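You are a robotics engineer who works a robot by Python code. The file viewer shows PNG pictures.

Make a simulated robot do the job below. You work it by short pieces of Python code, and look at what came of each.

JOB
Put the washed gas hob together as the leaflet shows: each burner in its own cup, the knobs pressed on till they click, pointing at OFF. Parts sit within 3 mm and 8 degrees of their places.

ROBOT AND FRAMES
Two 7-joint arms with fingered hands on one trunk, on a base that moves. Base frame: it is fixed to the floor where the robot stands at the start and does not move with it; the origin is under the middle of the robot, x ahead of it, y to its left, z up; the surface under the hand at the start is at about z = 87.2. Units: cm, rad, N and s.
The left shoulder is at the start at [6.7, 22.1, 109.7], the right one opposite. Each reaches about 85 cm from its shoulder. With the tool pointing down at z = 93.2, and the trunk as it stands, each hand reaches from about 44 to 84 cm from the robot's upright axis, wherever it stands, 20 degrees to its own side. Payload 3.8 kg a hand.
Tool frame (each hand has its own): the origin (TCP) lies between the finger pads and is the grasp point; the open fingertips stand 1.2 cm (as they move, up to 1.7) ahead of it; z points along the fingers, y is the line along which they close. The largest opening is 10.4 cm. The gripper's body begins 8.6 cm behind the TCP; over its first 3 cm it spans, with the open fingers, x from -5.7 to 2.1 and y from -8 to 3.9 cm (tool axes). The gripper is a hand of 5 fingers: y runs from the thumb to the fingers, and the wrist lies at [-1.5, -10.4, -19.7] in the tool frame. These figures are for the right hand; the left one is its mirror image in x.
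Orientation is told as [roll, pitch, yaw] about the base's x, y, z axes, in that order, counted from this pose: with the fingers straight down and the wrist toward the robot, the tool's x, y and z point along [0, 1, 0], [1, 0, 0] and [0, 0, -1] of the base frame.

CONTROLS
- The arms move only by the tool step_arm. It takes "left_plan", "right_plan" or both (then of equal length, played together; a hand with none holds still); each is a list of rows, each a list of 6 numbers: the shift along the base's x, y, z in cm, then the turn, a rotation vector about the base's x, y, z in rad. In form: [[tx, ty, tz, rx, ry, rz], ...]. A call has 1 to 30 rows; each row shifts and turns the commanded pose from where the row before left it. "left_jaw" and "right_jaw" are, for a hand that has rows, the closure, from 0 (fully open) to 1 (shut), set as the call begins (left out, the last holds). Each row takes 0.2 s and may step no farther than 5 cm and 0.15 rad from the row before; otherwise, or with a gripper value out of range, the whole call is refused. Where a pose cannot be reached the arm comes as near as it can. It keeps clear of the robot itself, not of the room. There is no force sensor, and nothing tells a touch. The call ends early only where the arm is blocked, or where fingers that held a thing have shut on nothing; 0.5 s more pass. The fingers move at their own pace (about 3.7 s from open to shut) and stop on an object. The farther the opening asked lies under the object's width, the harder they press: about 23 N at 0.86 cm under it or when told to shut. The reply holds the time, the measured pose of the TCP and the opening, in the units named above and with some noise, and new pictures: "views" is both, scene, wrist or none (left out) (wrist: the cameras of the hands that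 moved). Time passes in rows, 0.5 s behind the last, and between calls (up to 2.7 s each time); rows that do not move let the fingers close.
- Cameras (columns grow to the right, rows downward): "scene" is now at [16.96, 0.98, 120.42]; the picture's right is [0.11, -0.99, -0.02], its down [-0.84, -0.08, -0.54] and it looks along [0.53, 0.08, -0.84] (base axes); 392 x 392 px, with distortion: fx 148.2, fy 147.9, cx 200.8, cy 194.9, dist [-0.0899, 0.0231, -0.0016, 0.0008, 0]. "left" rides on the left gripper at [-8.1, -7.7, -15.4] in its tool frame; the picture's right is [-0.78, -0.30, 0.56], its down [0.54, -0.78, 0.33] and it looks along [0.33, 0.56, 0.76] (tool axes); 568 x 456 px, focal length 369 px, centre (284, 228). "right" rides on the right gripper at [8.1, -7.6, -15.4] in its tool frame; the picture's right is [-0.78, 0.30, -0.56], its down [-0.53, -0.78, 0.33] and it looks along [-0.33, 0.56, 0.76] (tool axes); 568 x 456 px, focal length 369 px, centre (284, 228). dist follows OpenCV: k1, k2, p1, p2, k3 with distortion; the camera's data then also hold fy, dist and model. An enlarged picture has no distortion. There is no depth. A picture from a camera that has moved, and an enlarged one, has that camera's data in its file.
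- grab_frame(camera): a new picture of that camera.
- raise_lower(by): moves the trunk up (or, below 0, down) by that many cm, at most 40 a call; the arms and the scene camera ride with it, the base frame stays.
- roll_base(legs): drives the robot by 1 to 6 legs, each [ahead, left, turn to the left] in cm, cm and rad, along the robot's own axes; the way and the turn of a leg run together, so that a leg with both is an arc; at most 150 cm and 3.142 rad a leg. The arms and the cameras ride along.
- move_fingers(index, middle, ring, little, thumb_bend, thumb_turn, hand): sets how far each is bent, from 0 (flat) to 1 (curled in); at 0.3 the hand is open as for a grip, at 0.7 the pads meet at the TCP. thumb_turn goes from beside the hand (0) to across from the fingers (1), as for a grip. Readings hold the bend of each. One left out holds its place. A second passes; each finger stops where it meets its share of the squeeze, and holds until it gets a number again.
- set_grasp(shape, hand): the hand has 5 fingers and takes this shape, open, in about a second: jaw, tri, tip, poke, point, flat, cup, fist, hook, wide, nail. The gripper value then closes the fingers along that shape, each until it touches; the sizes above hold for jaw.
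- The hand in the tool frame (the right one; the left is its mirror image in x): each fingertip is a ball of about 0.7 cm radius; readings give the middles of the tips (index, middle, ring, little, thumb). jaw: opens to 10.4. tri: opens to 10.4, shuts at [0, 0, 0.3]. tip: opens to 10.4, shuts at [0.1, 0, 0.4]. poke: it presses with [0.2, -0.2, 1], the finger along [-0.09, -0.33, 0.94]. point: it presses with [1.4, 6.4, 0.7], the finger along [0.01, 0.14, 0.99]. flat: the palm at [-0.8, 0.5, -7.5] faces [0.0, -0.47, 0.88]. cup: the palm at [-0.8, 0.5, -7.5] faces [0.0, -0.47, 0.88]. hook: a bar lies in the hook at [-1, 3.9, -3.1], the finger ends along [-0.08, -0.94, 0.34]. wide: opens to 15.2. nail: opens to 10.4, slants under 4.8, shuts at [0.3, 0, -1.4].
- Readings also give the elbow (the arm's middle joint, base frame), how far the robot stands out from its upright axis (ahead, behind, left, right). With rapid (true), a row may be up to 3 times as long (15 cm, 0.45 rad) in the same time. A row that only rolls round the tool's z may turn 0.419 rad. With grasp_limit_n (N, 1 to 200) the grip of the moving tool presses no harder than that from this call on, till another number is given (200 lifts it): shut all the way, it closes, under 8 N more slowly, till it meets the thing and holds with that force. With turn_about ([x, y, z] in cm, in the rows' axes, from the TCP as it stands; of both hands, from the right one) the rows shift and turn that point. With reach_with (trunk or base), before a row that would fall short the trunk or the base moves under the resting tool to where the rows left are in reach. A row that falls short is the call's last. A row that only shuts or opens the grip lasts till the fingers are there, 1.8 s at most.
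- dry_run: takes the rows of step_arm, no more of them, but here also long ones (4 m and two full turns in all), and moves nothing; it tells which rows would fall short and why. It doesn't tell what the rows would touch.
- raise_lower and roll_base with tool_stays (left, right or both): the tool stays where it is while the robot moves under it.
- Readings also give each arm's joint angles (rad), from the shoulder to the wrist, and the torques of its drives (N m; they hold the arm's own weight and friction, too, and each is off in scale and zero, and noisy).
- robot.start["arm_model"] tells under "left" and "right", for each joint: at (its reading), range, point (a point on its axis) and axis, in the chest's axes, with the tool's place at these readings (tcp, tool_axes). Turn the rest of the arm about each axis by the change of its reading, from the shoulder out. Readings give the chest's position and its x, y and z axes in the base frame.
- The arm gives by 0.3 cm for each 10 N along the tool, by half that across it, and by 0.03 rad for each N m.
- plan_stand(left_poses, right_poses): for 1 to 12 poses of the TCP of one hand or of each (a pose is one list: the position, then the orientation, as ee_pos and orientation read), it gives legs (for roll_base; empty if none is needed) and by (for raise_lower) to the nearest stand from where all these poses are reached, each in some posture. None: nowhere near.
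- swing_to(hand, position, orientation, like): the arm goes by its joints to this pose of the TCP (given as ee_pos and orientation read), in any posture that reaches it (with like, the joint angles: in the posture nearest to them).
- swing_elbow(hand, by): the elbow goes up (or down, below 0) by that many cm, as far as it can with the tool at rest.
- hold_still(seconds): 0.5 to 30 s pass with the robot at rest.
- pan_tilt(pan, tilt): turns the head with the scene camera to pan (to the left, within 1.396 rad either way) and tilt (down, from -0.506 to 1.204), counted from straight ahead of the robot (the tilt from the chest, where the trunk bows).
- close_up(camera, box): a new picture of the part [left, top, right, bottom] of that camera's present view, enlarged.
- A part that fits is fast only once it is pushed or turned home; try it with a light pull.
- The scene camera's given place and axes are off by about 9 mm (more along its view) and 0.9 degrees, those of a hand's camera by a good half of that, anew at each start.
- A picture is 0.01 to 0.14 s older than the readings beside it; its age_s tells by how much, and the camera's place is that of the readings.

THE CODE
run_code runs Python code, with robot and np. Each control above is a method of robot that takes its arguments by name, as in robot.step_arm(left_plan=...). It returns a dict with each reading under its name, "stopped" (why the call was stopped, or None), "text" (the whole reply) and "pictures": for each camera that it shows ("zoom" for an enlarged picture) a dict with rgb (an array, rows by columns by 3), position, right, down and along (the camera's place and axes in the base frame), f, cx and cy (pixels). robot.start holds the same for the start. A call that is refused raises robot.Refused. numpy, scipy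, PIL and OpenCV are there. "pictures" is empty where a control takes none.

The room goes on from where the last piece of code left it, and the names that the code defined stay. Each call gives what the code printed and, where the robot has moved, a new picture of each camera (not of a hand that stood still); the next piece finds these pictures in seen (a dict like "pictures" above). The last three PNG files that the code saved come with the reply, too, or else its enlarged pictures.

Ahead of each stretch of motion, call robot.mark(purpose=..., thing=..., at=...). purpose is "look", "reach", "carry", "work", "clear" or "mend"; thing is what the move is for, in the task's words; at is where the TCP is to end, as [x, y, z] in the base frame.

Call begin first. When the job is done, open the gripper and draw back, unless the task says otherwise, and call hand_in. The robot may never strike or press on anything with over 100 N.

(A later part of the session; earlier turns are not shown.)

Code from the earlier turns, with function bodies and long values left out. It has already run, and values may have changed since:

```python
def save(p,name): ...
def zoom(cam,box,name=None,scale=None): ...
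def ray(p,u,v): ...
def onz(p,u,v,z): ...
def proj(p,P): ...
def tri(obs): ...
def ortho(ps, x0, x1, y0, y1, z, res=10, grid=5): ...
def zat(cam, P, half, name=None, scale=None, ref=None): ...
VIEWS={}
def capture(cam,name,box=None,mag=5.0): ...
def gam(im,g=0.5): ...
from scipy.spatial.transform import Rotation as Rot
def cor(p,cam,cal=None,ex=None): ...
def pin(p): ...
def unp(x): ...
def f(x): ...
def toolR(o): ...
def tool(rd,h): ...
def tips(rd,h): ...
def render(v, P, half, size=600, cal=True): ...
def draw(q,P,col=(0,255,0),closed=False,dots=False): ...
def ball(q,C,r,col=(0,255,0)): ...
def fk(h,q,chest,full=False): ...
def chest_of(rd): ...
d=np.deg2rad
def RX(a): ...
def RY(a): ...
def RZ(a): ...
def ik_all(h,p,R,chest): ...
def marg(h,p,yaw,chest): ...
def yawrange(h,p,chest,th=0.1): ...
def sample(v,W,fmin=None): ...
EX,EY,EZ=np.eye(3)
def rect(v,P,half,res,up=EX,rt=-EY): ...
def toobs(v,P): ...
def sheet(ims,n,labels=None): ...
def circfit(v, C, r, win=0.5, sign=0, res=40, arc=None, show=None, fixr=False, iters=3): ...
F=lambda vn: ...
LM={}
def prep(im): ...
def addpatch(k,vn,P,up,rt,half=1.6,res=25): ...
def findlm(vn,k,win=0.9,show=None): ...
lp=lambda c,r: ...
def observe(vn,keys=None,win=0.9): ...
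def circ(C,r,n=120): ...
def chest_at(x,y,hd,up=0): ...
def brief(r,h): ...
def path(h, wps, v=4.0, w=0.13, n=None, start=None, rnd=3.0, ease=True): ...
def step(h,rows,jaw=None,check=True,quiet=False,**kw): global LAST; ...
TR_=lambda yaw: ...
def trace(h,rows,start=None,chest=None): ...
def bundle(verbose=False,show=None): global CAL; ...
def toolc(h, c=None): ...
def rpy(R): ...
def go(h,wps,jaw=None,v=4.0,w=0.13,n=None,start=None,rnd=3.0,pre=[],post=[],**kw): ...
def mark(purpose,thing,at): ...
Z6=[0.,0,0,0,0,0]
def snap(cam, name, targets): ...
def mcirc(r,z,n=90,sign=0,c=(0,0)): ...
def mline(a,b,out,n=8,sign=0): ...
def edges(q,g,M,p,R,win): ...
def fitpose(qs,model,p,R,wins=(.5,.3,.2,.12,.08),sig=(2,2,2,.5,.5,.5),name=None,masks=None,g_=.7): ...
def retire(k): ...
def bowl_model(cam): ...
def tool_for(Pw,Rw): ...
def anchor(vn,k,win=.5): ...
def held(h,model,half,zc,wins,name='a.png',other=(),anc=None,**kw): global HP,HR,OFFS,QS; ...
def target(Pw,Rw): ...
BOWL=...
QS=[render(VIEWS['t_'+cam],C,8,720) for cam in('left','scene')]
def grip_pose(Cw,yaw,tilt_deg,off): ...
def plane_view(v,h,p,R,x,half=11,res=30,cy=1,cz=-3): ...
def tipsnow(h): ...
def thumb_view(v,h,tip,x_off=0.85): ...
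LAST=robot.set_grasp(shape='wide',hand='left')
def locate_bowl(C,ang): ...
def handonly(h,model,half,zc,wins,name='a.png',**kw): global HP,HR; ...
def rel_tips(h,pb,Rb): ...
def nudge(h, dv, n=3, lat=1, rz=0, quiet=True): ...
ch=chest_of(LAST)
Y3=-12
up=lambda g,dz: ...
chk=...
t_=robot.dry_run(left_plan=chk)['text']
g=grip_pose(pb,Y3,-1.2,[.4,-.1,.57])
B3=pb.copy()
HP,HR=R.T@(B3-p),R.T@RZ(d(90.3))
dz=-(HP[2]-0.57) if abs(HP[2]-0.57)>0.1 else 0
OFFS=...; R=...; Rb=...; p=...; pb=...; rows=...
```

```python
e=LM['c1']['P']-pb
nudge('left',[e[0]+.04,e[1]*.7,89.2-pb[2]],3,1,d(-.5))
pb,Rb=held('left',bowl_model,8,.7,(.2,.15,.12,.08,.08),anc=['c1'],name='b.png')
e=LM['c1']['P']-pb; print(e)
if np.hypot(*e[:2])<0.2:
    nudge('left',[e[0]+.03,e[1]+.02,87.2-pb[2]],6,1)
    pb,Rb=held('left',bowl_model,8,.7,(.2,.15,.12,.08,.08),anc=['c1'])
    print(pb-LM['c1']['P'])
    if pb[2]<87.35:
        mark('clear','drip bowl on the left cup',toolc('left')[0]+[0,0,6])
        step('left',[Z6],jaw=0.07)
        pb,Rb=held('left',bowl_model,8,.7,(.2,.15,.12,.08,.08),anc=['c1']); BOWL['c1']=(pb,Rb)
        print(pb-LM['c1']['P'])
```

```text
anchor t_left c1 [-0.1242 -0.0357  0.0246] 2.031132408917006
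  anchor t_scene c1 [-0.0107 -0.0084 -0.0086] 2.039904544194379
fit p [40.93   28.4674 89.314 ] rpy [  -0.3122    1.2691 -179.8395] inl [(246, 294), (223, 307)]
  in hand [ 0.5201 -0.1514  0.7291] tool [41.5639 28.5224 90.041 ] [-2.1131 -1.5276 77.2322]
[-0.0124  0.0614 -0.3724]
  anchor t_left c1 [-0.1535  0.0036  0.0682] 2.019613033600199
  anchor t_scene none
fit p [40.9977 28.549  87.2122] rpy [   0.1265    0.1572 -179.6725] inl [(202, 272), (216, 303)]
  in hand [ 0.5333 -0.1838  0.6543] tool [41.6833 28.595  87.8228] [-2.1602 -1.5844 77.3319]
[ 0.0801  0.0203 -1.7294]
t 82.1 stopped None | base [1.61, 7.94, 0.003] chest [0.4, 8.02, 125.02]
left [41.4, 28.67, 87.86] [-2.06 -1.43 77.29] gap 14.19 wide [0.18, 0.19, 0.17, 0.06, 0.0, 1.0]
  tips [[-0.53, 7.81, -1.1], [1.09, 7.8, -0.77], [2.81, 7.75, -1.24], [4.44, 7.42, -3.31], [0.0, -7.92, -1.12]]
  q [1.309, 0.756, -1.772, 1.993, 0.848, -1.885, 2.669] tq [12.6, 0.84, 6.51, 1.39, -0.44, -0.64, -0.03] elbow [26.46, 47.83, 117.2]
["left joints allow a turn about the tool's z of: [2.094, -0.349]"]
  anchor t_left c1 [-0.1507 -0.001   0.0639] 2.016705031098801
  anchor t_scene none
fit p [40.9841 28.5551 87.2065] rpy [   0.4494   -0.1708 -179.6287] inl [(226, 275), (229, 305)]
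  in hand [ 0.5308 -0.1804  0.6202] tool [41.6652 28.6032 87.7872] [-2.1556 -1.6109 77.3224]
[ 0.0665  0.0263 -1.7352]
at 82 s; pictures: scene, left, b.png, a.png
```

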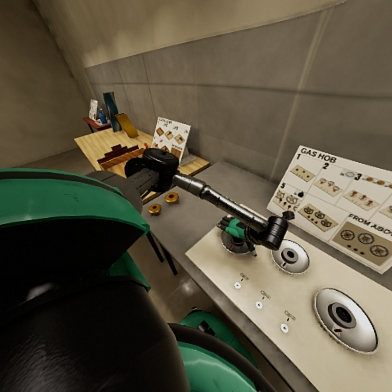

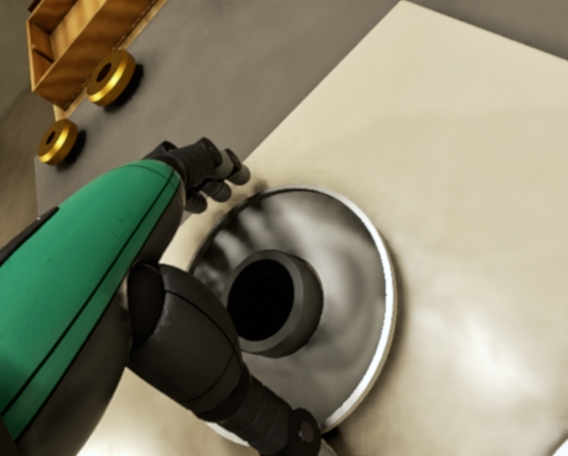

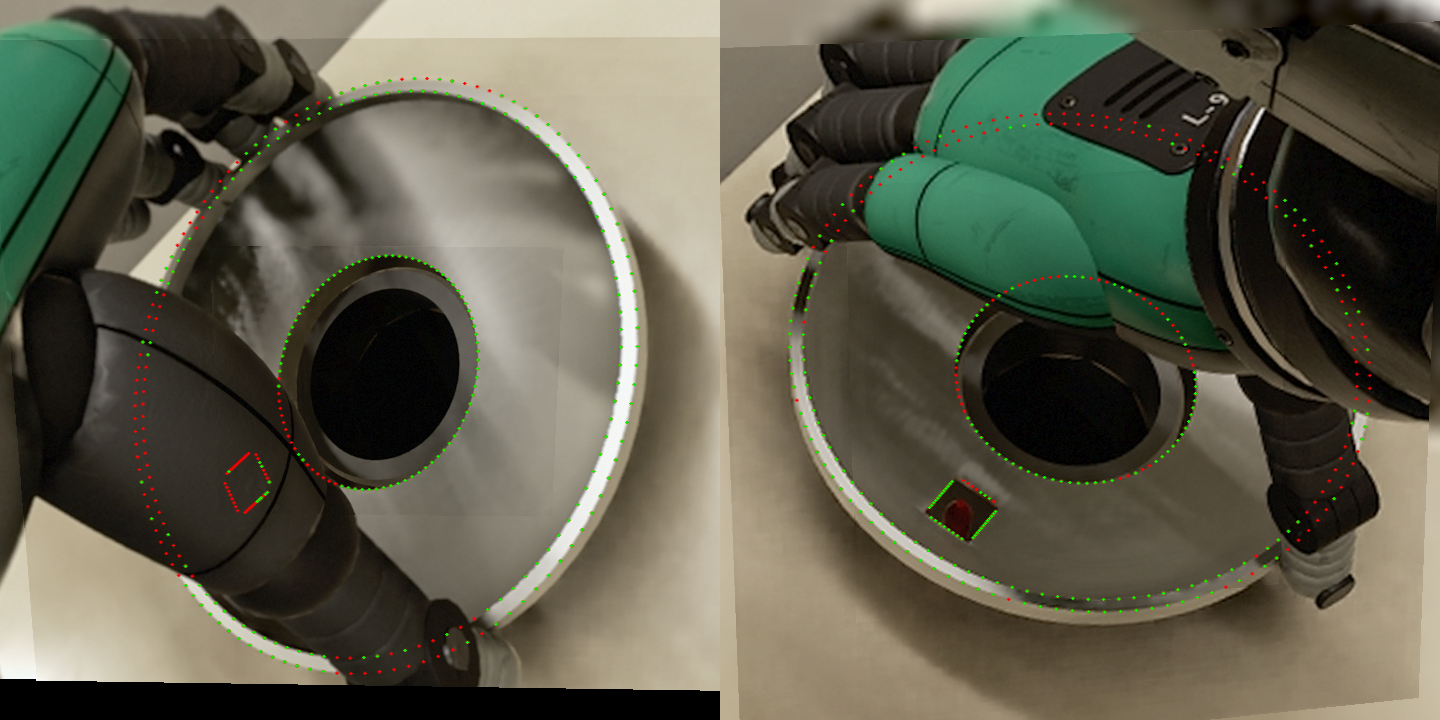

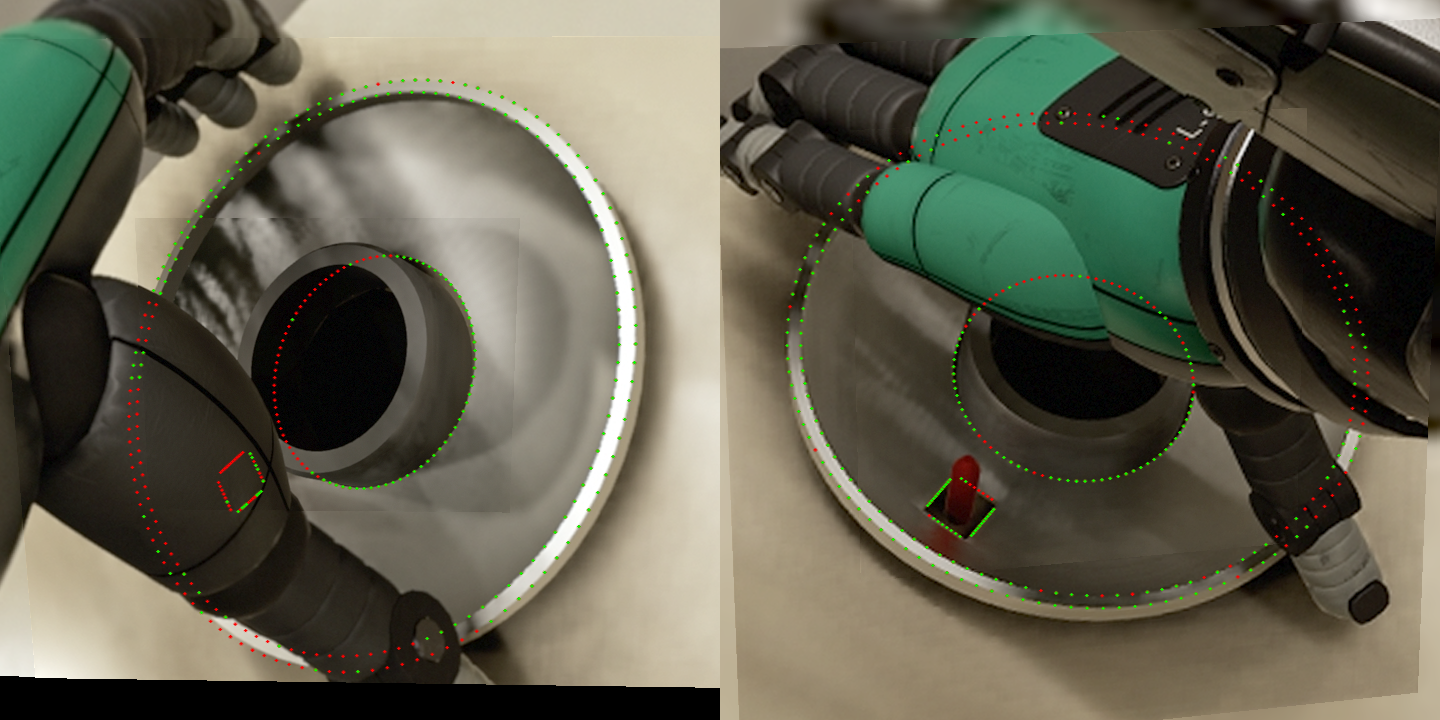

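```python
BR_=dict(m1=(3.0,.971),m2=(3.55,1.363),m3=(2.52,.561))
def burner_model_for(k):
    R_,rh=BR_[k]
    def m(cam):
        # origin: middle of the top face
        out=[mcirc(rh,0,70,1),mcirc(R_-.35,0,110)]
        for z_,near in((-.4,None),(-1.4,True)):
            c=mcirc(R_,z_,110); s=((cam-c[:,:3])*c[:,6:9]).sum(1)/np.linalg.norm(cam)
            out.append(c if near is None else c[s>0.1])
        return np.vstack(out)
    return m
for k in BR_:
    C=LM[k]['P']
    print(k,[np.round(circfit(VIEWS[vn],C,BR_[k][0]-.35,.15,-1)[1],3) for vn in('l1','l2')])
    fitpose([render(VIEWS[vn],C-[0,0,.6],4.5,500) for vn in('l2','s2')],burner_model_for(k),C,np.eye(3),wins=(.12,.08,.08),sig=(2,2,2,.3,.3,.001),name='a.png' if k=='m1' else 'b.png' if k=='m2' else 'c.png')
YM=-72
p,R=toolc('left')
g=grip_pose(LM['m1']['P'],YM,0,[.15,0,-.2])
rows=path('left',[(p+[0,0,5],77),(p+[-2,5,7.5],55),up(g,7),up(g,4)],v=3,w=.14,start=(p,R),rnd=2); print(len(rows),np.abs(rows).max(0)); trace('left',rows)
t_=robot.dry_run(left_plan=rows)['text']; print(t_)
for y in(-75,-45,0,30,45,60,75): print(y,[round(marg('left',np.r_[LM[k]['P'][:2],z_],d(y),chest_of(LAST)),2) for k,z_ in(('m1',88.3),('m2',88.3),('m3',88.3),('c1',91),('c2',91),('c3',91))])
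```

```text
m1 [np.float64(2.621), np.float64(2.619)]
fit p [27.4849 65.5961 88.5073] rpy [-0.4879 -0.0094  0.    ] inl [(269, 311), (273, 321)]
m2 [np.float64(3.222), np.float64(3.222)]
fit p [37.5685 66.0175 88.5303] rpy [ 0.6326 -0.3683 -0.0021] inl [(251, 323), (241, 323)]
m3 [np.float64(2.216), np.float64(2.22)]
fit p [55.1    62.8443 88.5436] rpy [ 0.7492 -1.5365 -0.0102] inl [(179, 320), (220, 327)]
23 [0.7496 1.9433 2.3106 0.0087 0.0197 0.1349]
0.24@108 0.26@112 0.34@116 0.27@108 0.18@92 0.11@8 0.06@4 0.02@4 0.02@0 0.03@0 0.06@0 0.12@-4 0.19@-4 0.27@4 0.37@16 0.47@32 0.53@40 0.49@44 0.46@48 0.42@52 0.36@56 0.36@59 0.38@59
every row is in reach
left fingertips at the last pose, as now bent (base frame): [[29.0, 57.9, 93.3], [30.6, 58.4, 93.1], [32.2, 58.9, 93.5], [33.6, 59.8, 95.6], [24.8, 73.0, 93.5]]
-75 [np.float64(0.46), np.float64(0.52), -9, np.float64(0.53), np.float64(0.81), np.float64(0.72)]
-45 [np.float64(0.53), np.float64(0.81), -9, np.float64(0.33), np.float64(0.62), np.float64(0.69)]
0 [np.float64(0.68), np.float64(0.83), np.float64(0.78), np.float64(0.17), np.float64(0.57), np.float64(0.44)]
30 [np.float64(0.49), np.float64(0.7), np.float64(0.96), np.float64(0.21), np.float64(0.52), np.float64(0.24)]
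45 [np.float64(0.44), np.float64(0.66), np.float64(0.97), np.float64(0.27), np.float64(0.48), np.float64(0.15)]
60 [np.float64(0.41), np.float64(0.65), np.float64(0.93), np.float64(0.36), np.float64(0.44), np.float64(0.08)]
75 [np.float64(0.41), np.float64(0.65), np.float64(0.8), np.float64(0.28), np.float64(0.31), np.float64(0.01)]
at 82 s; pictures: scene, a.png, b.png, c.png
```

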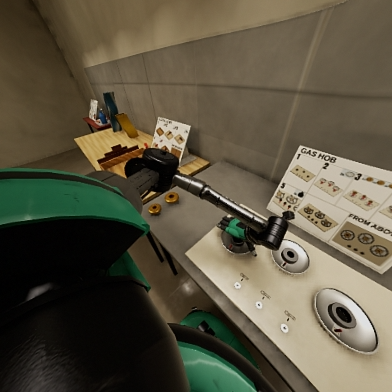

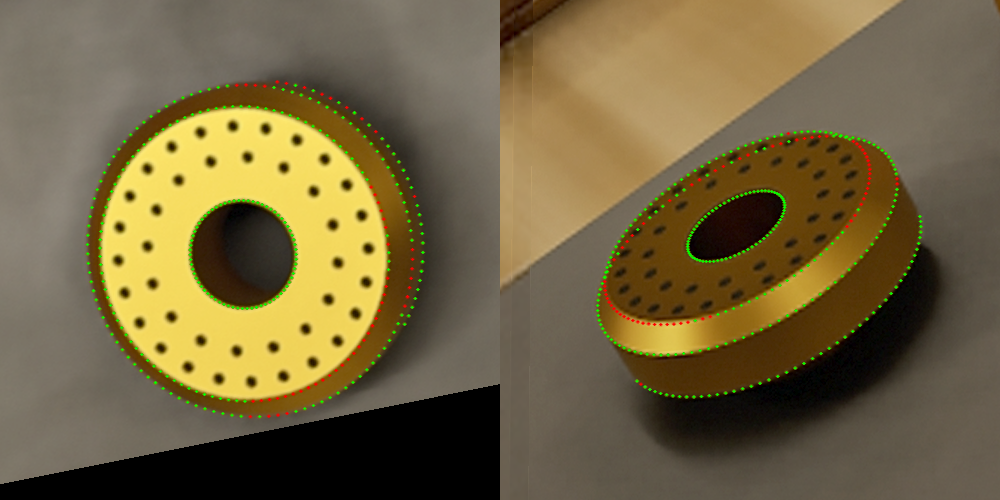

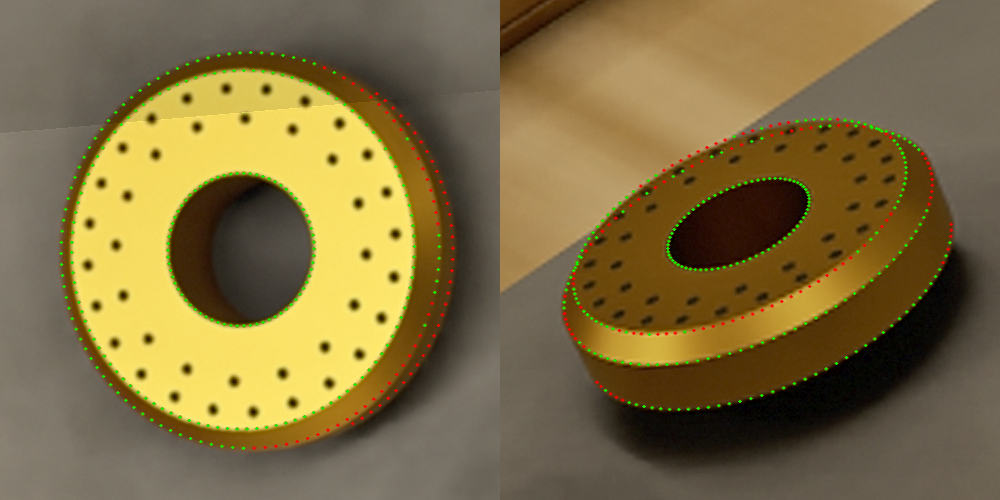

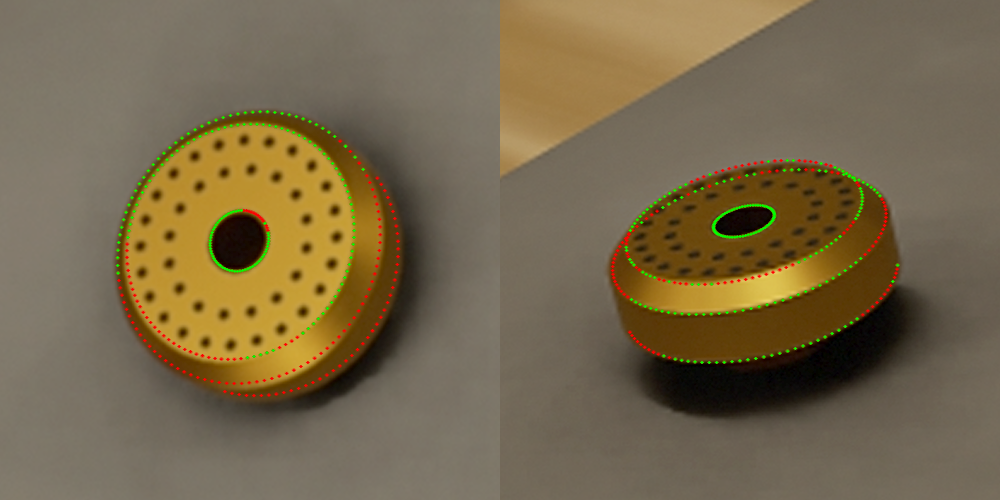

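```python
BR_=dict(m1=(2.975,.971),m2=(3.575,1.363),m3=(2.575,.561))
YM=72
p,R=toolc('left')
g=grip_pose(LM['m2']['P'],YM,0,[.15,0,-.2])
mark('reach','large burner',g[0])
go('left',[(p+[0,0,4.5],77),(p+[0,5,7],77),(g[0]+[0,-3,6.5],YM),up(g,4)],v=3.8,rnd=2)
LAST=robot.set_grasp(shape='tri',hand='left'); brief(LAST,'left')
p,R=toolc('left'); HP,HR=R.T@(LM['m2']['P']-p),R.T
pb,Rb=handonly('left',burner_model_for('m2'),4.8,-.6,(.3,.2,.15,.12,.08,.08),sig=(2,2,2,.003,.003,.001))
```

```text
t 85.2 stopped None | base [1.61, 7.94, 0.003] chest [0.42, 8.04, 124.94]
left [37.67, 66.13, 92.23] [-0.23  0.23 72.02] gap 14.08 wide [0.18, 0.19, 0.17, 0.06, 0.0, 1.0]
  tips [[-0.53, 7.81, -1.1], [1.09, 7.8, -0.77], [2.81, 7.75, -1.24], [4.44, 7.42, -3.31], [0.02, -7.96, -1.0]]
  q [1.375, 1.726, -1.728, 1.897, 0.777, -1.18, 1.717] tq [6.05, 3.0, 7.29, -0.47, -0.82, -0.01, 0.04] elbow [2.53, 59.33, 124.5]
["left joints allow a turn about the tool's z of: [0.873, -1.92]"]
  toolc [37.6784 66.0184 92.1866] [-0.2707  0.1146 72.0141] err [-0.0346  0.0399 -0.1381]
t 86.1 stopped None | base [1.61, 7.94, 0.003] chest [0.41, 8.03, 124.94]
left [37.67, 66.12, 92.21] [-0.23  0.11 72.02] gap 10.23 tri [0.3, 0.3, 0.91, 0.92, 0.33, 0.97]
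  tips [[-0.9, 5.94, 0.27], [0.91, 6.03, 0.34], [2.51, -0.76, -4.86], [3.64, -0.95, -5.61], [-0.09, -5.95, 0.17]]
  q [1.375, 1.726, -1.73, 1.897, 0.775, -1.182, 1.721] tq [6.62, 3.09, 7.56, -0.32, -0.71, -0.03, -0.02] elbow [2.53, 59.33, 124.5]
fit p [37.5733 65.9289 88.5881] rpy [-0.3759 -0.4049  0.0013] inl [(260, 319)]
  in hand [ 0.0901 -0.1171  3.5707]
at 86 s; pictures: scene, left, a.png
```

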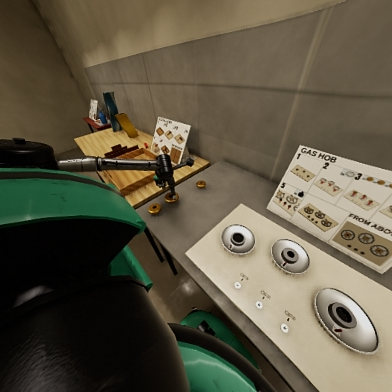

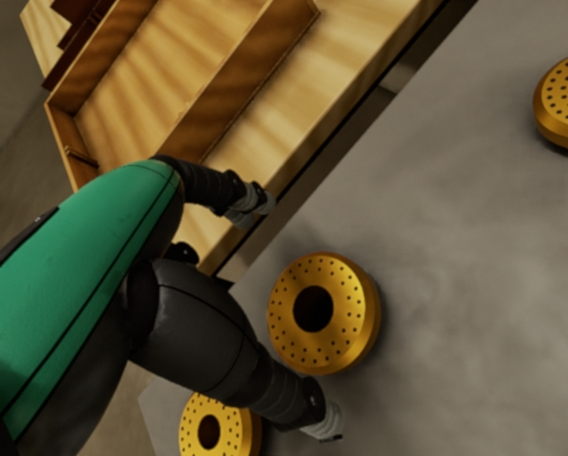

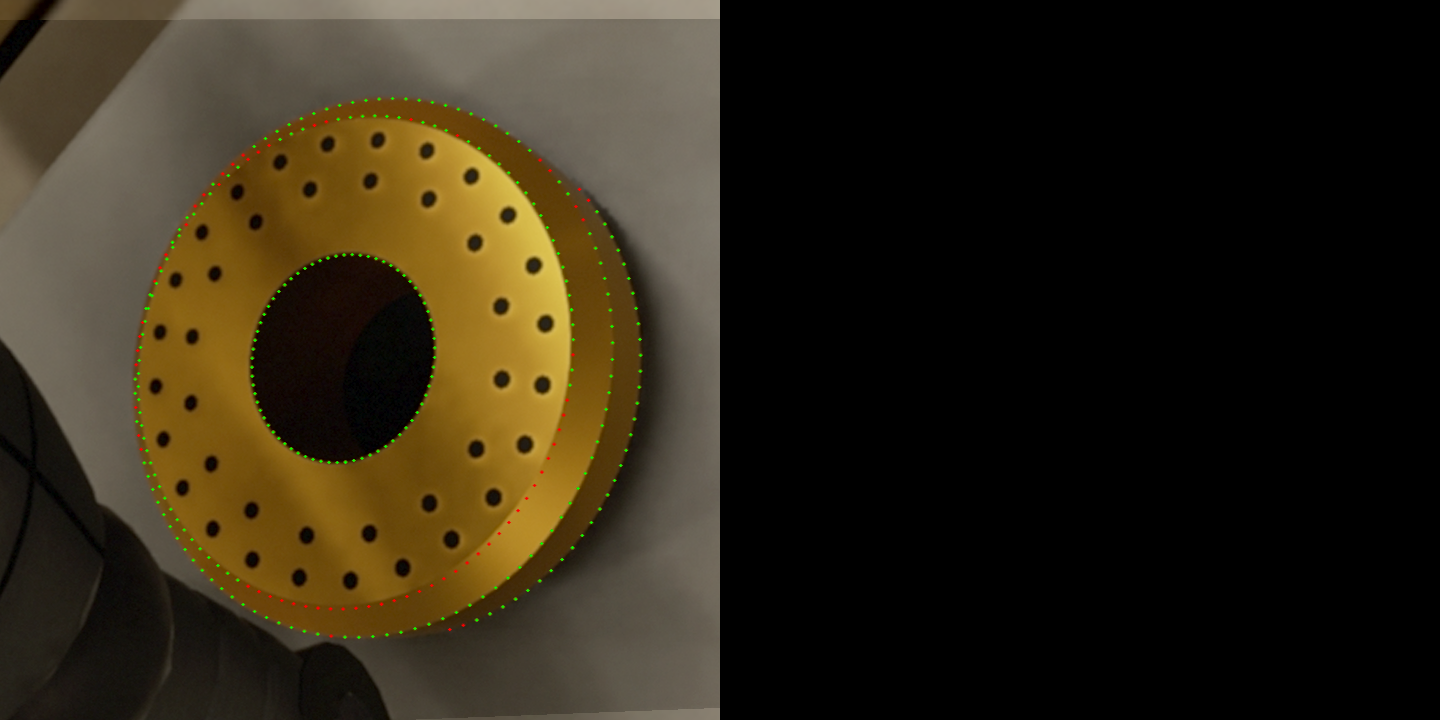

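```python
def pick_burner(k,yaw,pb,ztop):
    global HP,HR
    retire(k); g=grip_pose(pb,yaw,0,[0,0,ztop]); P0=pb.copy()
    go('left',[up(g,1.5),g],v=1.3,rnd=.5,jaw=max(0,1-(2*BR_[k][0]+1.5)/10.4),quiet=True)
    step('left',[Z6],jaw=1.0,grasp_limit_n=12)
    p,R=toolc('left'); HP,HR=R.T@(P0-p),R.T
    pb,Rb=handonly('left',burner_model_for(k),5.2,-.6,(.4,.3,.2,.15,.12,.08,.08),sig=(2,2,2,.3,.3,.001)); rel_tips('left',pb,Rb); return pb,Rb
pb,Rb=pick_burner('m2',YM,pb,-.25)
```

```text
toolc [37.4455 65.9908 88.415 ] [ 0.1425  0.1898 71.7248] err [-0.1278  0.0619  0.0769]
t 89.3 stopped None | base [1.61, 7.94, 0.003] chest [0.42, 8.04, 124.94]
left [37.38, 65.96, 88.53] [ 0.11  0.17 71.68] gap 6.46 tri [0.45, 0.46, 0.99, 1.0, 0.45, 0.99]
  tips [[-0.96, 3.89, 0.44], [0.96, 3.78, 0.4], [2.46, -0.73, -6.11], [3.62, -0.58, -6.72], [0.03, -4.08, 0.26]]
  q [1.318, 1.672, -1.778, 1.847, 0.728, -1.112, 1.798] tq [7.03, 4.34, 7.37, -0.28, -0.64, -0.1, -0.05] elbow [4.1, 59.39, 124.49]
["left joints allow a turn about the tool's z of: [0.873, -1.92]"]
fit p [37.5806 65.7045 88.6465] rpy [-0.5785 -0.2463  0.0012] inl [(214, 295)]
  in hand [-0.1291 -0.1732 -0.1873]
  tips r,z in part: [[4.15, -0.62], [4.1, -0.56], [2.6, 5.94], [3.71, 6.57], [3.91, -0.46]]
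at 89 s; pictures: scene, left, a.png
```

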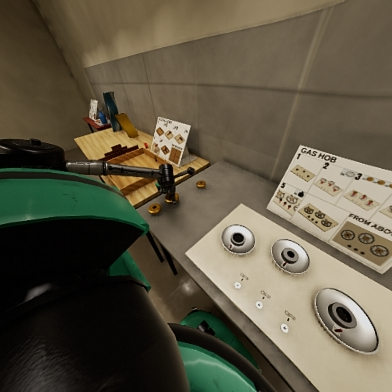

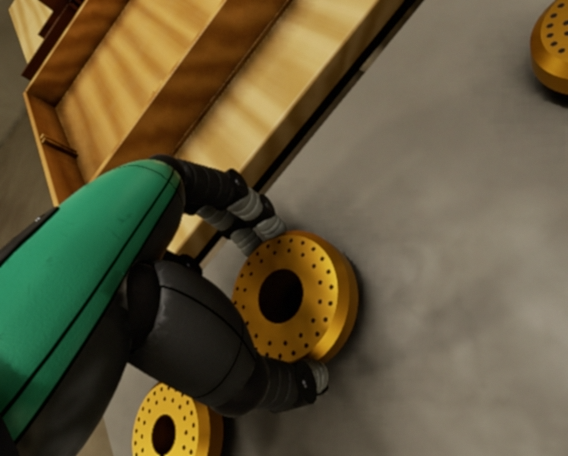

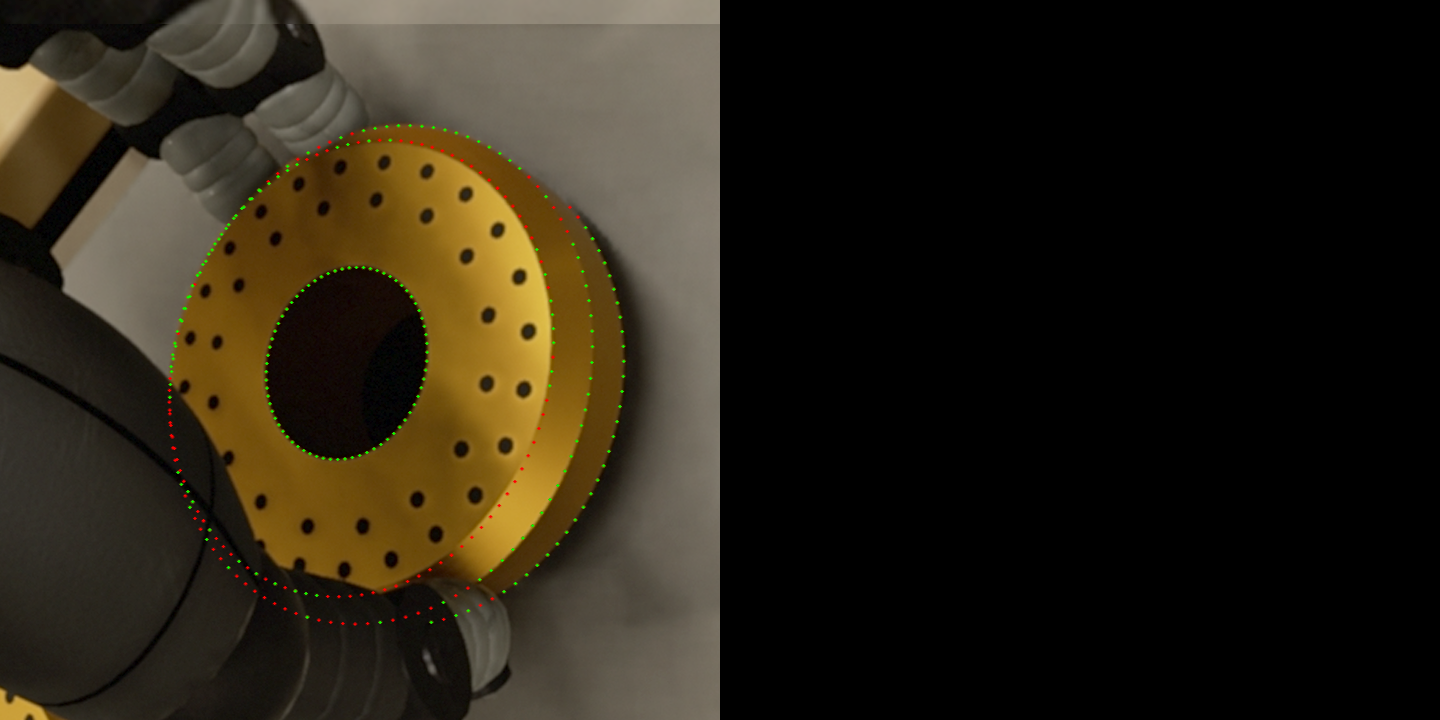

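```python
step('left',[Z6],jaw=0.24,quiet=True)
step('left',[[0,0,-.3,0,0,0],[0,0,-.3,0,0,0]],quiet=True)
step('left',[Z6],jaw=1.0,grasp_limit_n=16)
HP=HP+[0,0,-.6]
pb,Rb=held('left',burner_model_for('m2'),5.2,-.6,(.3,.2,.15,.12,.08,.08),sig=(2,2,2,.3,.3,.001)); rel_tips('left',pb,Rb)
for z_,r_ in((0,1.363),(0,3.22),(-.4,3.575)): print(circfit(VIEWS['t_left'],pb+[0,0,z_],r_,.12,0))
```

```text
t 93.0 stopped None | base [1.61, 7.94, 0.003] chest [0.41, 8.04, 124.94]
left [37.52, 65.84, 87.94] [ 0.11  0.17 71.68] gap 6.53 tri [0.45, 0.45, 0.99, 1.0, 0.44, 0.99]
  tips [[-0.91, 3.9, 0.36], [0.92, 3.84, 0.35], [2.43, -0.66, -6.21], [3.63, -0.65, -6.71], [-0.08, -4.14, 0.3]]
  q [1.309, 1.662, -1.785, 1.838, 0.721, -1.103, 1.81] tq [7.01, 4.47, 7.47, -0.77, -0.65, 0.01, -0.04] elbow [4.39, 59.39, 124.0]
["left joints allow a turn about the tool's z of: [0.873, -1.92]"]
fit p [37.6163 65.6924 88.5444] rpy [-0.3329 -0.3845 -0.0681] inl [(207, 284), (108, 237)]
  in hand [-0.0474 -0.1178 -0.665 ] tool [37.6058 65.8177 87.8792] [ 0.1656  0.1826 71.6917]
  tips r,z in part: [[4.11, -1.03], [4.08, -1.0], [2.48, 5.57], [3.65, 6.09], [4.02, -0.97]]
(array([37.6175, 65.702 , 88.5444]), np.float64(1.368207522625186), np.float64(1.0), np.float64(0.004084903380489191))
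(array([37.6254, 65.7018, 88.5444]), np.float64(3.178449506615764), np.float64(0.6166666666666667), np.float64(0.008929165520302488))
(array([37.621 , 65.688 , 88.1444]), np.float64(3.5705914663833496), np.float64(0.5), np.float64(0.010909761486011905))
at 93 s; pictures: scene, left, a.png
```

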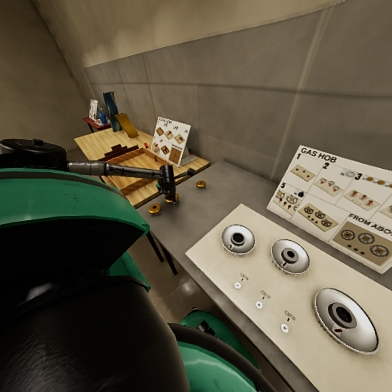

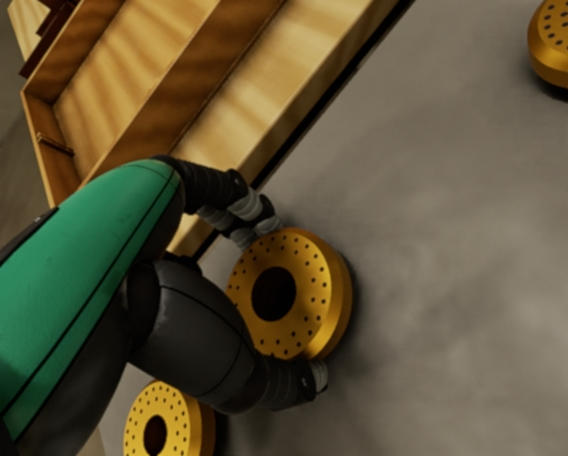

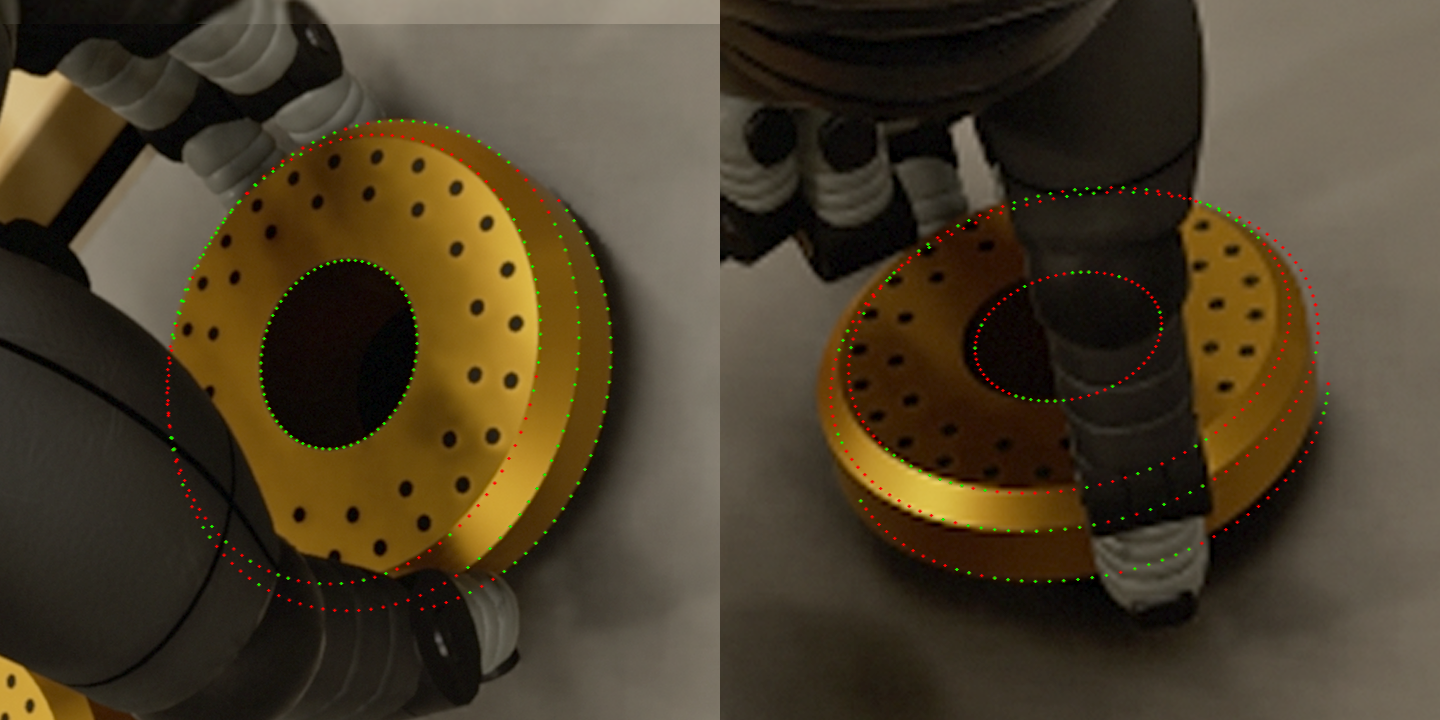

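```python
def burner_model_for(k):
    R_,rh=BR_[k]
    def m(cam):
        out=[mcirc(rh+.005,0,70,1),mcirc(R_-.395,0,110),mcirc(R_,-.4,110)]
        c=mcirc(R_,-1.4,110); s=((cam-c[:,:3])*c[:,6:9]).sum(1)/np.linalg.norm(cam); out.append(c[s>0.1])
        return np.vstack(out)
    return m
for k in('c1','c2','c3'):
    C=np.r_[LM[k]['P'][:2],87.9]; v=snap('scene','t_scene',[(C,7.5),(LM[k]['P'],3.2)]); anchor('t_scene',k)
    a=fitpose([render(v,C,7.5,720)],bowl_model,np.r_[BOWL[k][0][:2],87.17],RZ(np.pi),wins=(.12,.08,.08),sig=(2,2,.003,.001,.001,.3),name='b.png'); print(k,a[0]-LM[k]['P'],BOWL[k][0]-LM[k]['P']); BOWL[k]=a
def anchor_bowl(vn,k):
    v=VIEWS[vn]; v.pop('ex',None); C=BOWL[k][0]+[0,0,.7]
    a=fitpose([render(v,C,7.5,720)],lambda c:np.r_[bowl_model(c)[:240],bowl_model(c)[330:]],BOWL[k][0],BOWL[k][1],wins=(.3,.2,.12,.08,.08) if v['cam']!='scene' else (.08,.08),sig=(2,2,2 if v['cam']!='scene' else .003,.001,.001,.001),name='anc_%s.png'%v['cam'])
    v['ex']=np.r_[BOWL[k][0]-a[0],0,0,0]; print('  anchor',vn,v['ex'][:3])
def held2(h,model,half,zc,wins,k,name='a.png',cams=None,**kw):
    global HP,HR,QS,OFFS
    c=robot.grab_frame(camera=h)['pictures'][h]; p,R=toolc(h,c); pb=p+R@HP; Rb=R@HR; C=pb+Rb@[0,0,zc]; QS=[]
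    for cam in cams or (h,'scene'):
        v=snap(cam,'t_'+cam,[(C,half),(BOWL[k][0]+[0,0,.7],7.5)]); anchor_bowl('t_'+cam,k); QS.append(render(v,C,half,720))
    OFFS=VIEWS['t_'+h]['ex'][:3]
    pb,Rb=fitpose(QS,model,pb+OFFS,Rb,wins=wins,name=name,**kw); HP,HR=R.T@(pb-OFFS-p),R.T@Rb; print('  in hand',HP,'tool',p,rpy(R)); return pb,Rb
def target_sym(Pw,yaw):
    # tool pose that stands the part upright at Pw, the hand at this yaw
    ax=TR_(yaw)@HR[:,2]; tv=np.cross(ax,EZ); Rt=Rot.from_rotvec(tv).as_matrix()@TR_(yaw)
    return np.array(Pw,float)-Rt@HP-OFFS,yaw,tv
OFFS=np.zeros(3); p,R=toolc('left'); HR=R.T
tg=target_sym(np.r_[LM['c1']['P'][:2],92.6],YM)
mark('carry','large burner to the left cup',tg[0]-[0,0,2.25])
go('left',[(p+[0,0,2.5],YM),(p+[0,-4,5.8],YM),(tg[0]+[0,2,1.8],YM),tg],v=2.6,rnd=1.5,pre=[[0,0,.4,0,0,0]],start=(p+[0,0,.4],R))
pb,Rb=held2('left',burner_model_for('m2'),5.2,-.6,(.3,.2,.15,.12,.08,.08),'c1',sig=(2,2,2,.3,.3,.001)); rel_tips('left',pb-OFFS,Rb)
print('stem',pb+Rb@[0,0,-2.52]-LM['c1']['P'])
```

```text
anchor t_scene c1 [-0.0128 -0.0099 -0.0102] 2.0351490201247637
fit p [41.0098 28.5647 87.1711] rpy [ -0.0196   0.0489 179.9752] inl [(327, 345)]
c1 [ 0.0922  0.036  -1.7706] [ 0.0665  0.0263 -1.7352]
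  anchor t_scene c2 [-0.0089  0.     -0.0066] 1.2380106640728965
fit p [47.8357 11.5462 87.1714] rpy [   0.0302    0.0284 -179.7524] inl [(308, 334)]
c2 [-0.0944  0.0137 -1.7674] [-0.1397  0.0058 -1.7288]
  anchor t_scene c3 [-0.0093  0.008  -0.009 ] 1.6364209877414817
fit p [40.8953 -5.4872 87.1711] rpy [   0.0608    0.0257 -179.6904] inl [(316, 343)]
c3 [-0.029  -0.0177 -1.7728] [-0.0037 -0.0376 -1.8178]
t 97.4 stopped None | base [1.61, 7.94, 0.003] chest [0.42, 8.03, 124.98]
left [40.62, 28.76, 92.08] [ 0.17  0.34 72.25] gap 6.45 tri [0.45, 0.45, 1.0, 1.0, 0.46, 1.0]
  tips [[-0.97, 3.95, 0.48], [0.92, 3.84, 0.35], [2.48, -0.55, -6.52], [3.67, -0.6, -6.97], [-0.03, -4.01, 0.31]]
  q [1.375, 0.831, -1.723, 2.112, 0.911, -1.922, 2.553] tq [13.44, 1.51, 7.28, 1.47, -0.61, -0.67, -0.04] elbow [25.49, 49.67, 119.04]
["left joints allow a turn about the tool's z of: [5.236, -0.524]"]
  toolc [40.7255 28.6872 92.0686] [ 0.3131  0.1951 72.1119] err [-0.1809  0.0332  0.1338]
fit p [41.0931 28.509  87.1899] rpy [  0.037    0.046  179.9645] inl [(175, 213)]
  anchor t_left [-0.0833  0.0557 -0.0188]
fit p [41.0142 28.5482 87.1729] rpy [  -0.0151    0.1078 -179.9971] inl [(214, 251)]
  anchor t_scene [-0.0044  0.0165 -0.0018]
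fit p [40.65   28.7427 92.5505] rpy [1.0001 1.0051 0.4294] inl [(244, 284), (180, 276)]
  in hand [-0.0047  0.0006 -0.5007] tool [40.7255 28.6872 92.0686] [ 0.3131  0.1951 72.1119]
  tips r,z in part: [[4.06, -1.02], [3.93, -0.92], [2.63, 5.98], [3.82, 6.42], [4.02, -0.75]]
stem [-0.3121  0.2576  1.0896]
at 97 s; pictures: scene, left, anc_left.png, anc_scene.png, a.png
```

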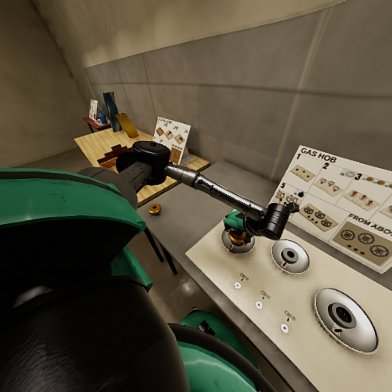

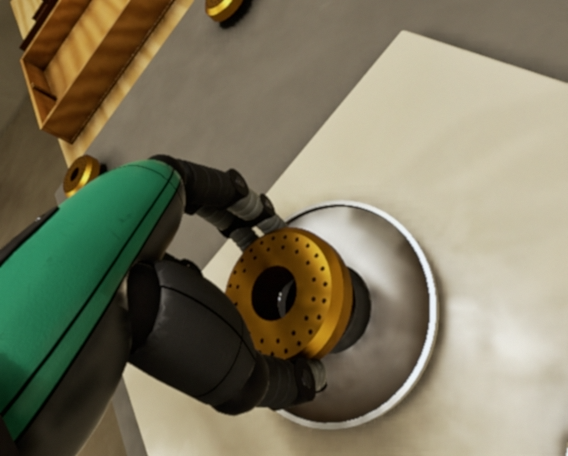

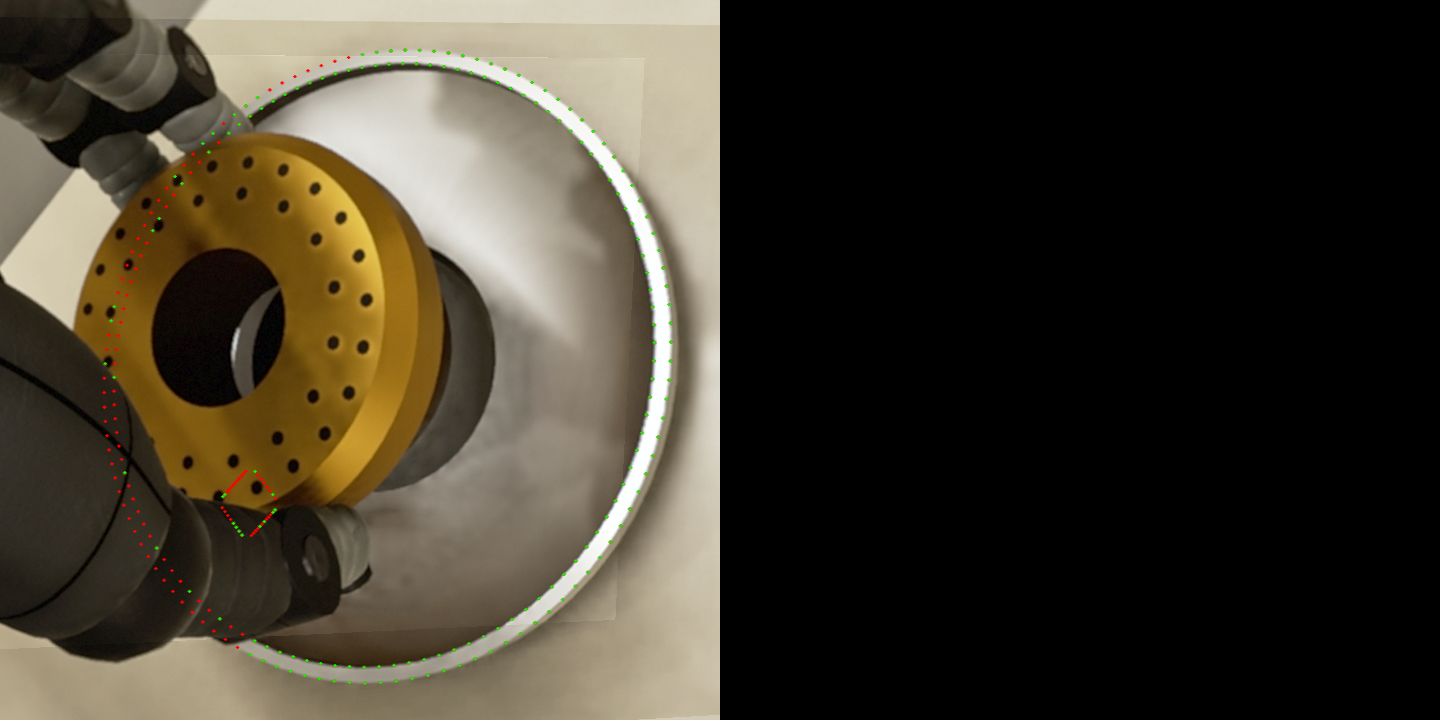

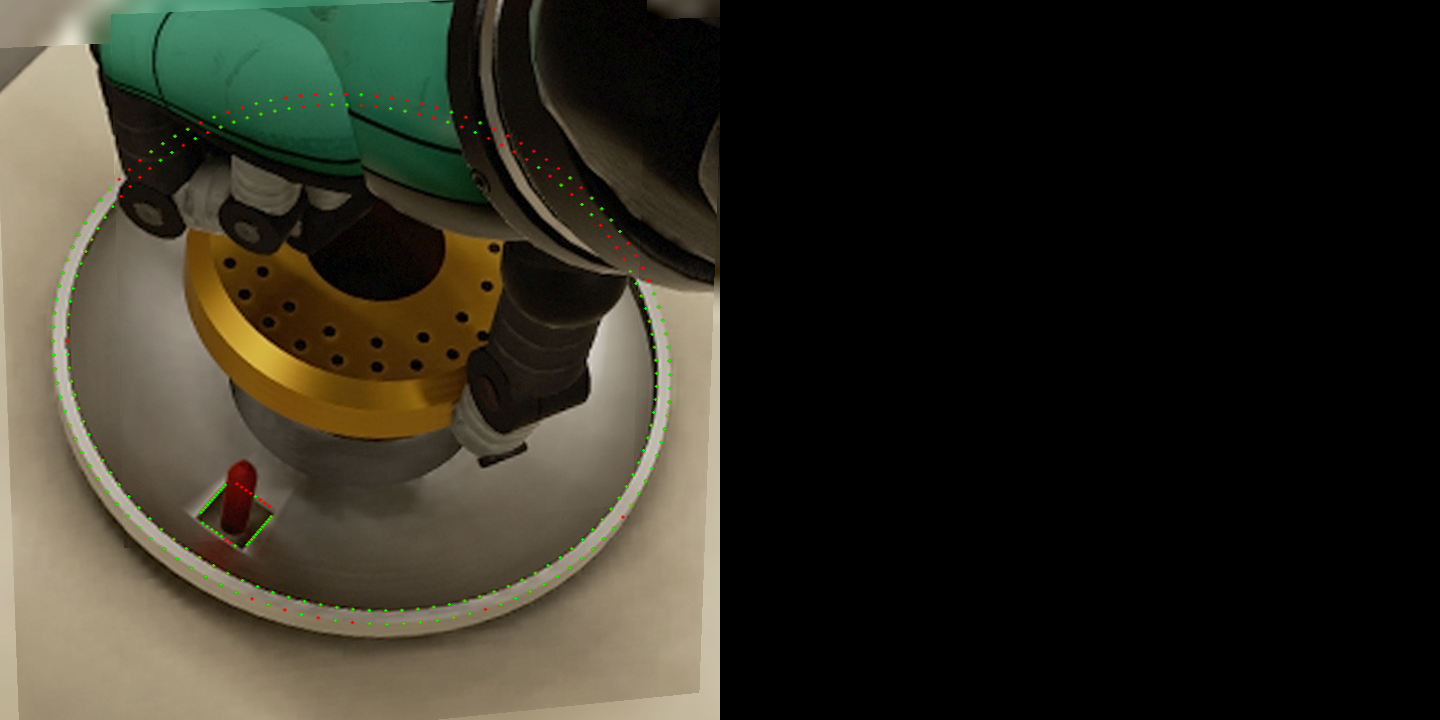

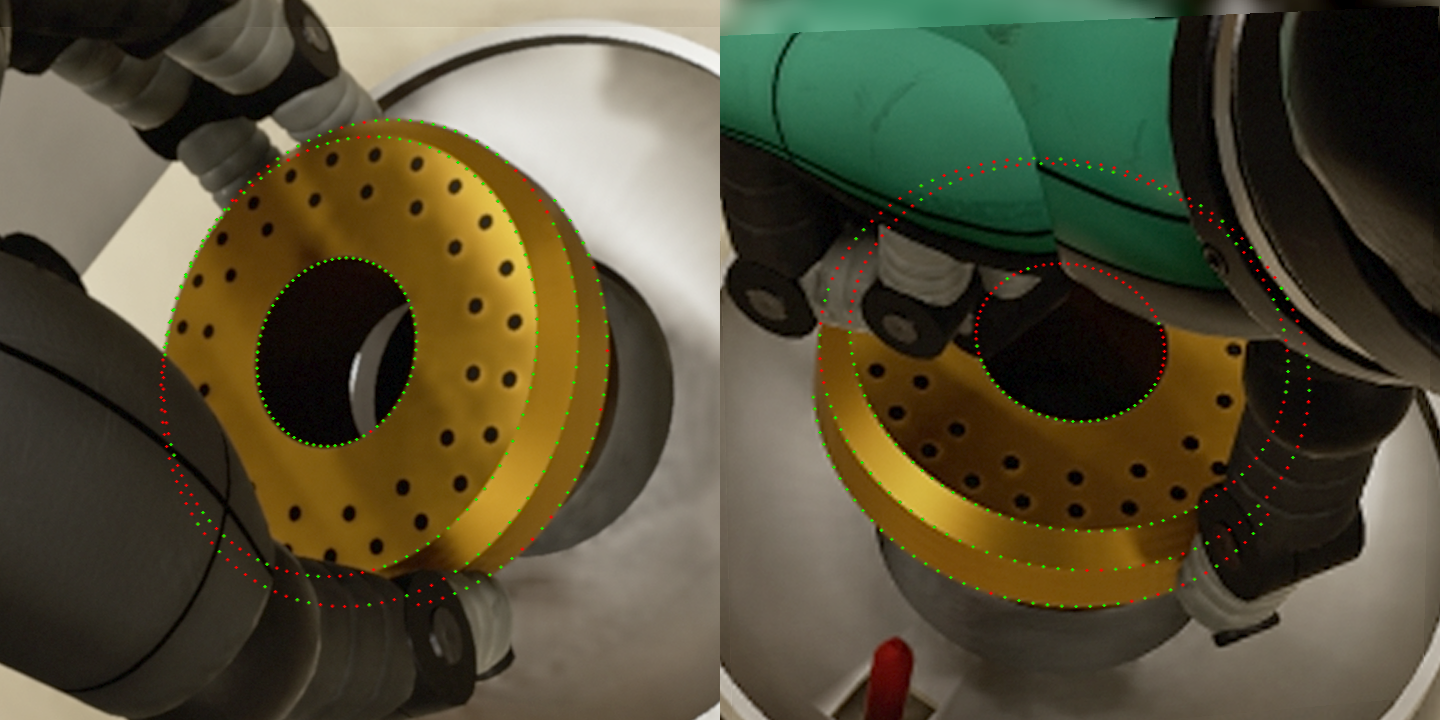

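```python
W5=(.2,.15,.12,.08,.08)
def stem_err(k,pb,Rb): return LM[k]['P']-(pb+Rb@[0,0,-2.52])
def meas_burner(m,k):
    pb,Rb=held2('left',burner_model_for(m),5.2,-.6,W5,k,sig=(2,2,2,.3,.3,.001)); e=stem_err(k,pb,Rb); print('stem err',e); return pb,Rb,e
e=stem_err('c1',pb,Rb)
nudge('left',[e[0],e[1],e[2]+0.25],3,1)
pb,Rb,e=meas_burner('m2','c1')
if np.hypot(*e[:2])<0.17:
    nudge('left',[e[0],e[1],e[2]-0.5],4,1)
    pb,Rb,e=meas_burner('m2','c1')
import os
for f_ in('anc_left.png','anc_scene.png'): os.remove(f_)
```

```text
fit p [41.0275 28.6158 87.0541] rpy [ -0.0148   0.0884 179.9541] inl [(177, 216)]
  anchor t_left [-0.0177 -0.0511  0.1169]
fit p [41.0211 28.5674 87.1716] rpy [ -0.0051   0.032  179.971 ] inl [(210, 244)]
  anchor t_scene [-0.0113 -0.0027 -0.0005]
fit p [41.0584 28.4352 91.7841] rpy [0.7699 0.8982 0.3993] inl [(242, 283), (187, 263)]
  in hand [-0.0098  0.0007 -0.5113] tool [41.0639 28.4874 91.1559] [ 0.2499  0.2225 72.0854]
stem err [-0.1011  0.06   -0.323 ]
fit p [41.0213 28.5303 87.1349] rpy [  0.0135   0.0279 179.9632] inl [(184, 215)]
  anchor t_left [-0.0115  0.0344  0.0362]
fit p [41.0169 28.5667 87.1714] rpy [  -0.0091    0.0301 -179.9549] inl [(197, 238)]
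  anchor t_scene [-0.0072 -0.0019 -0.0003]
fit p [40.9972 28.5181 90.8176] rpy [1.0625 0.7081 0.4597] inl [(238, 287), (158, 258)]
  in hand [-0.0144  0.0166 -0.4738] tool [40.9875 28.4708 90.3077] [ 0.226   0.2586 72.1417]
stem err [-0.0481 -0.0358  0.6434]
at 99 s; pictures: scene, left, a.png
```

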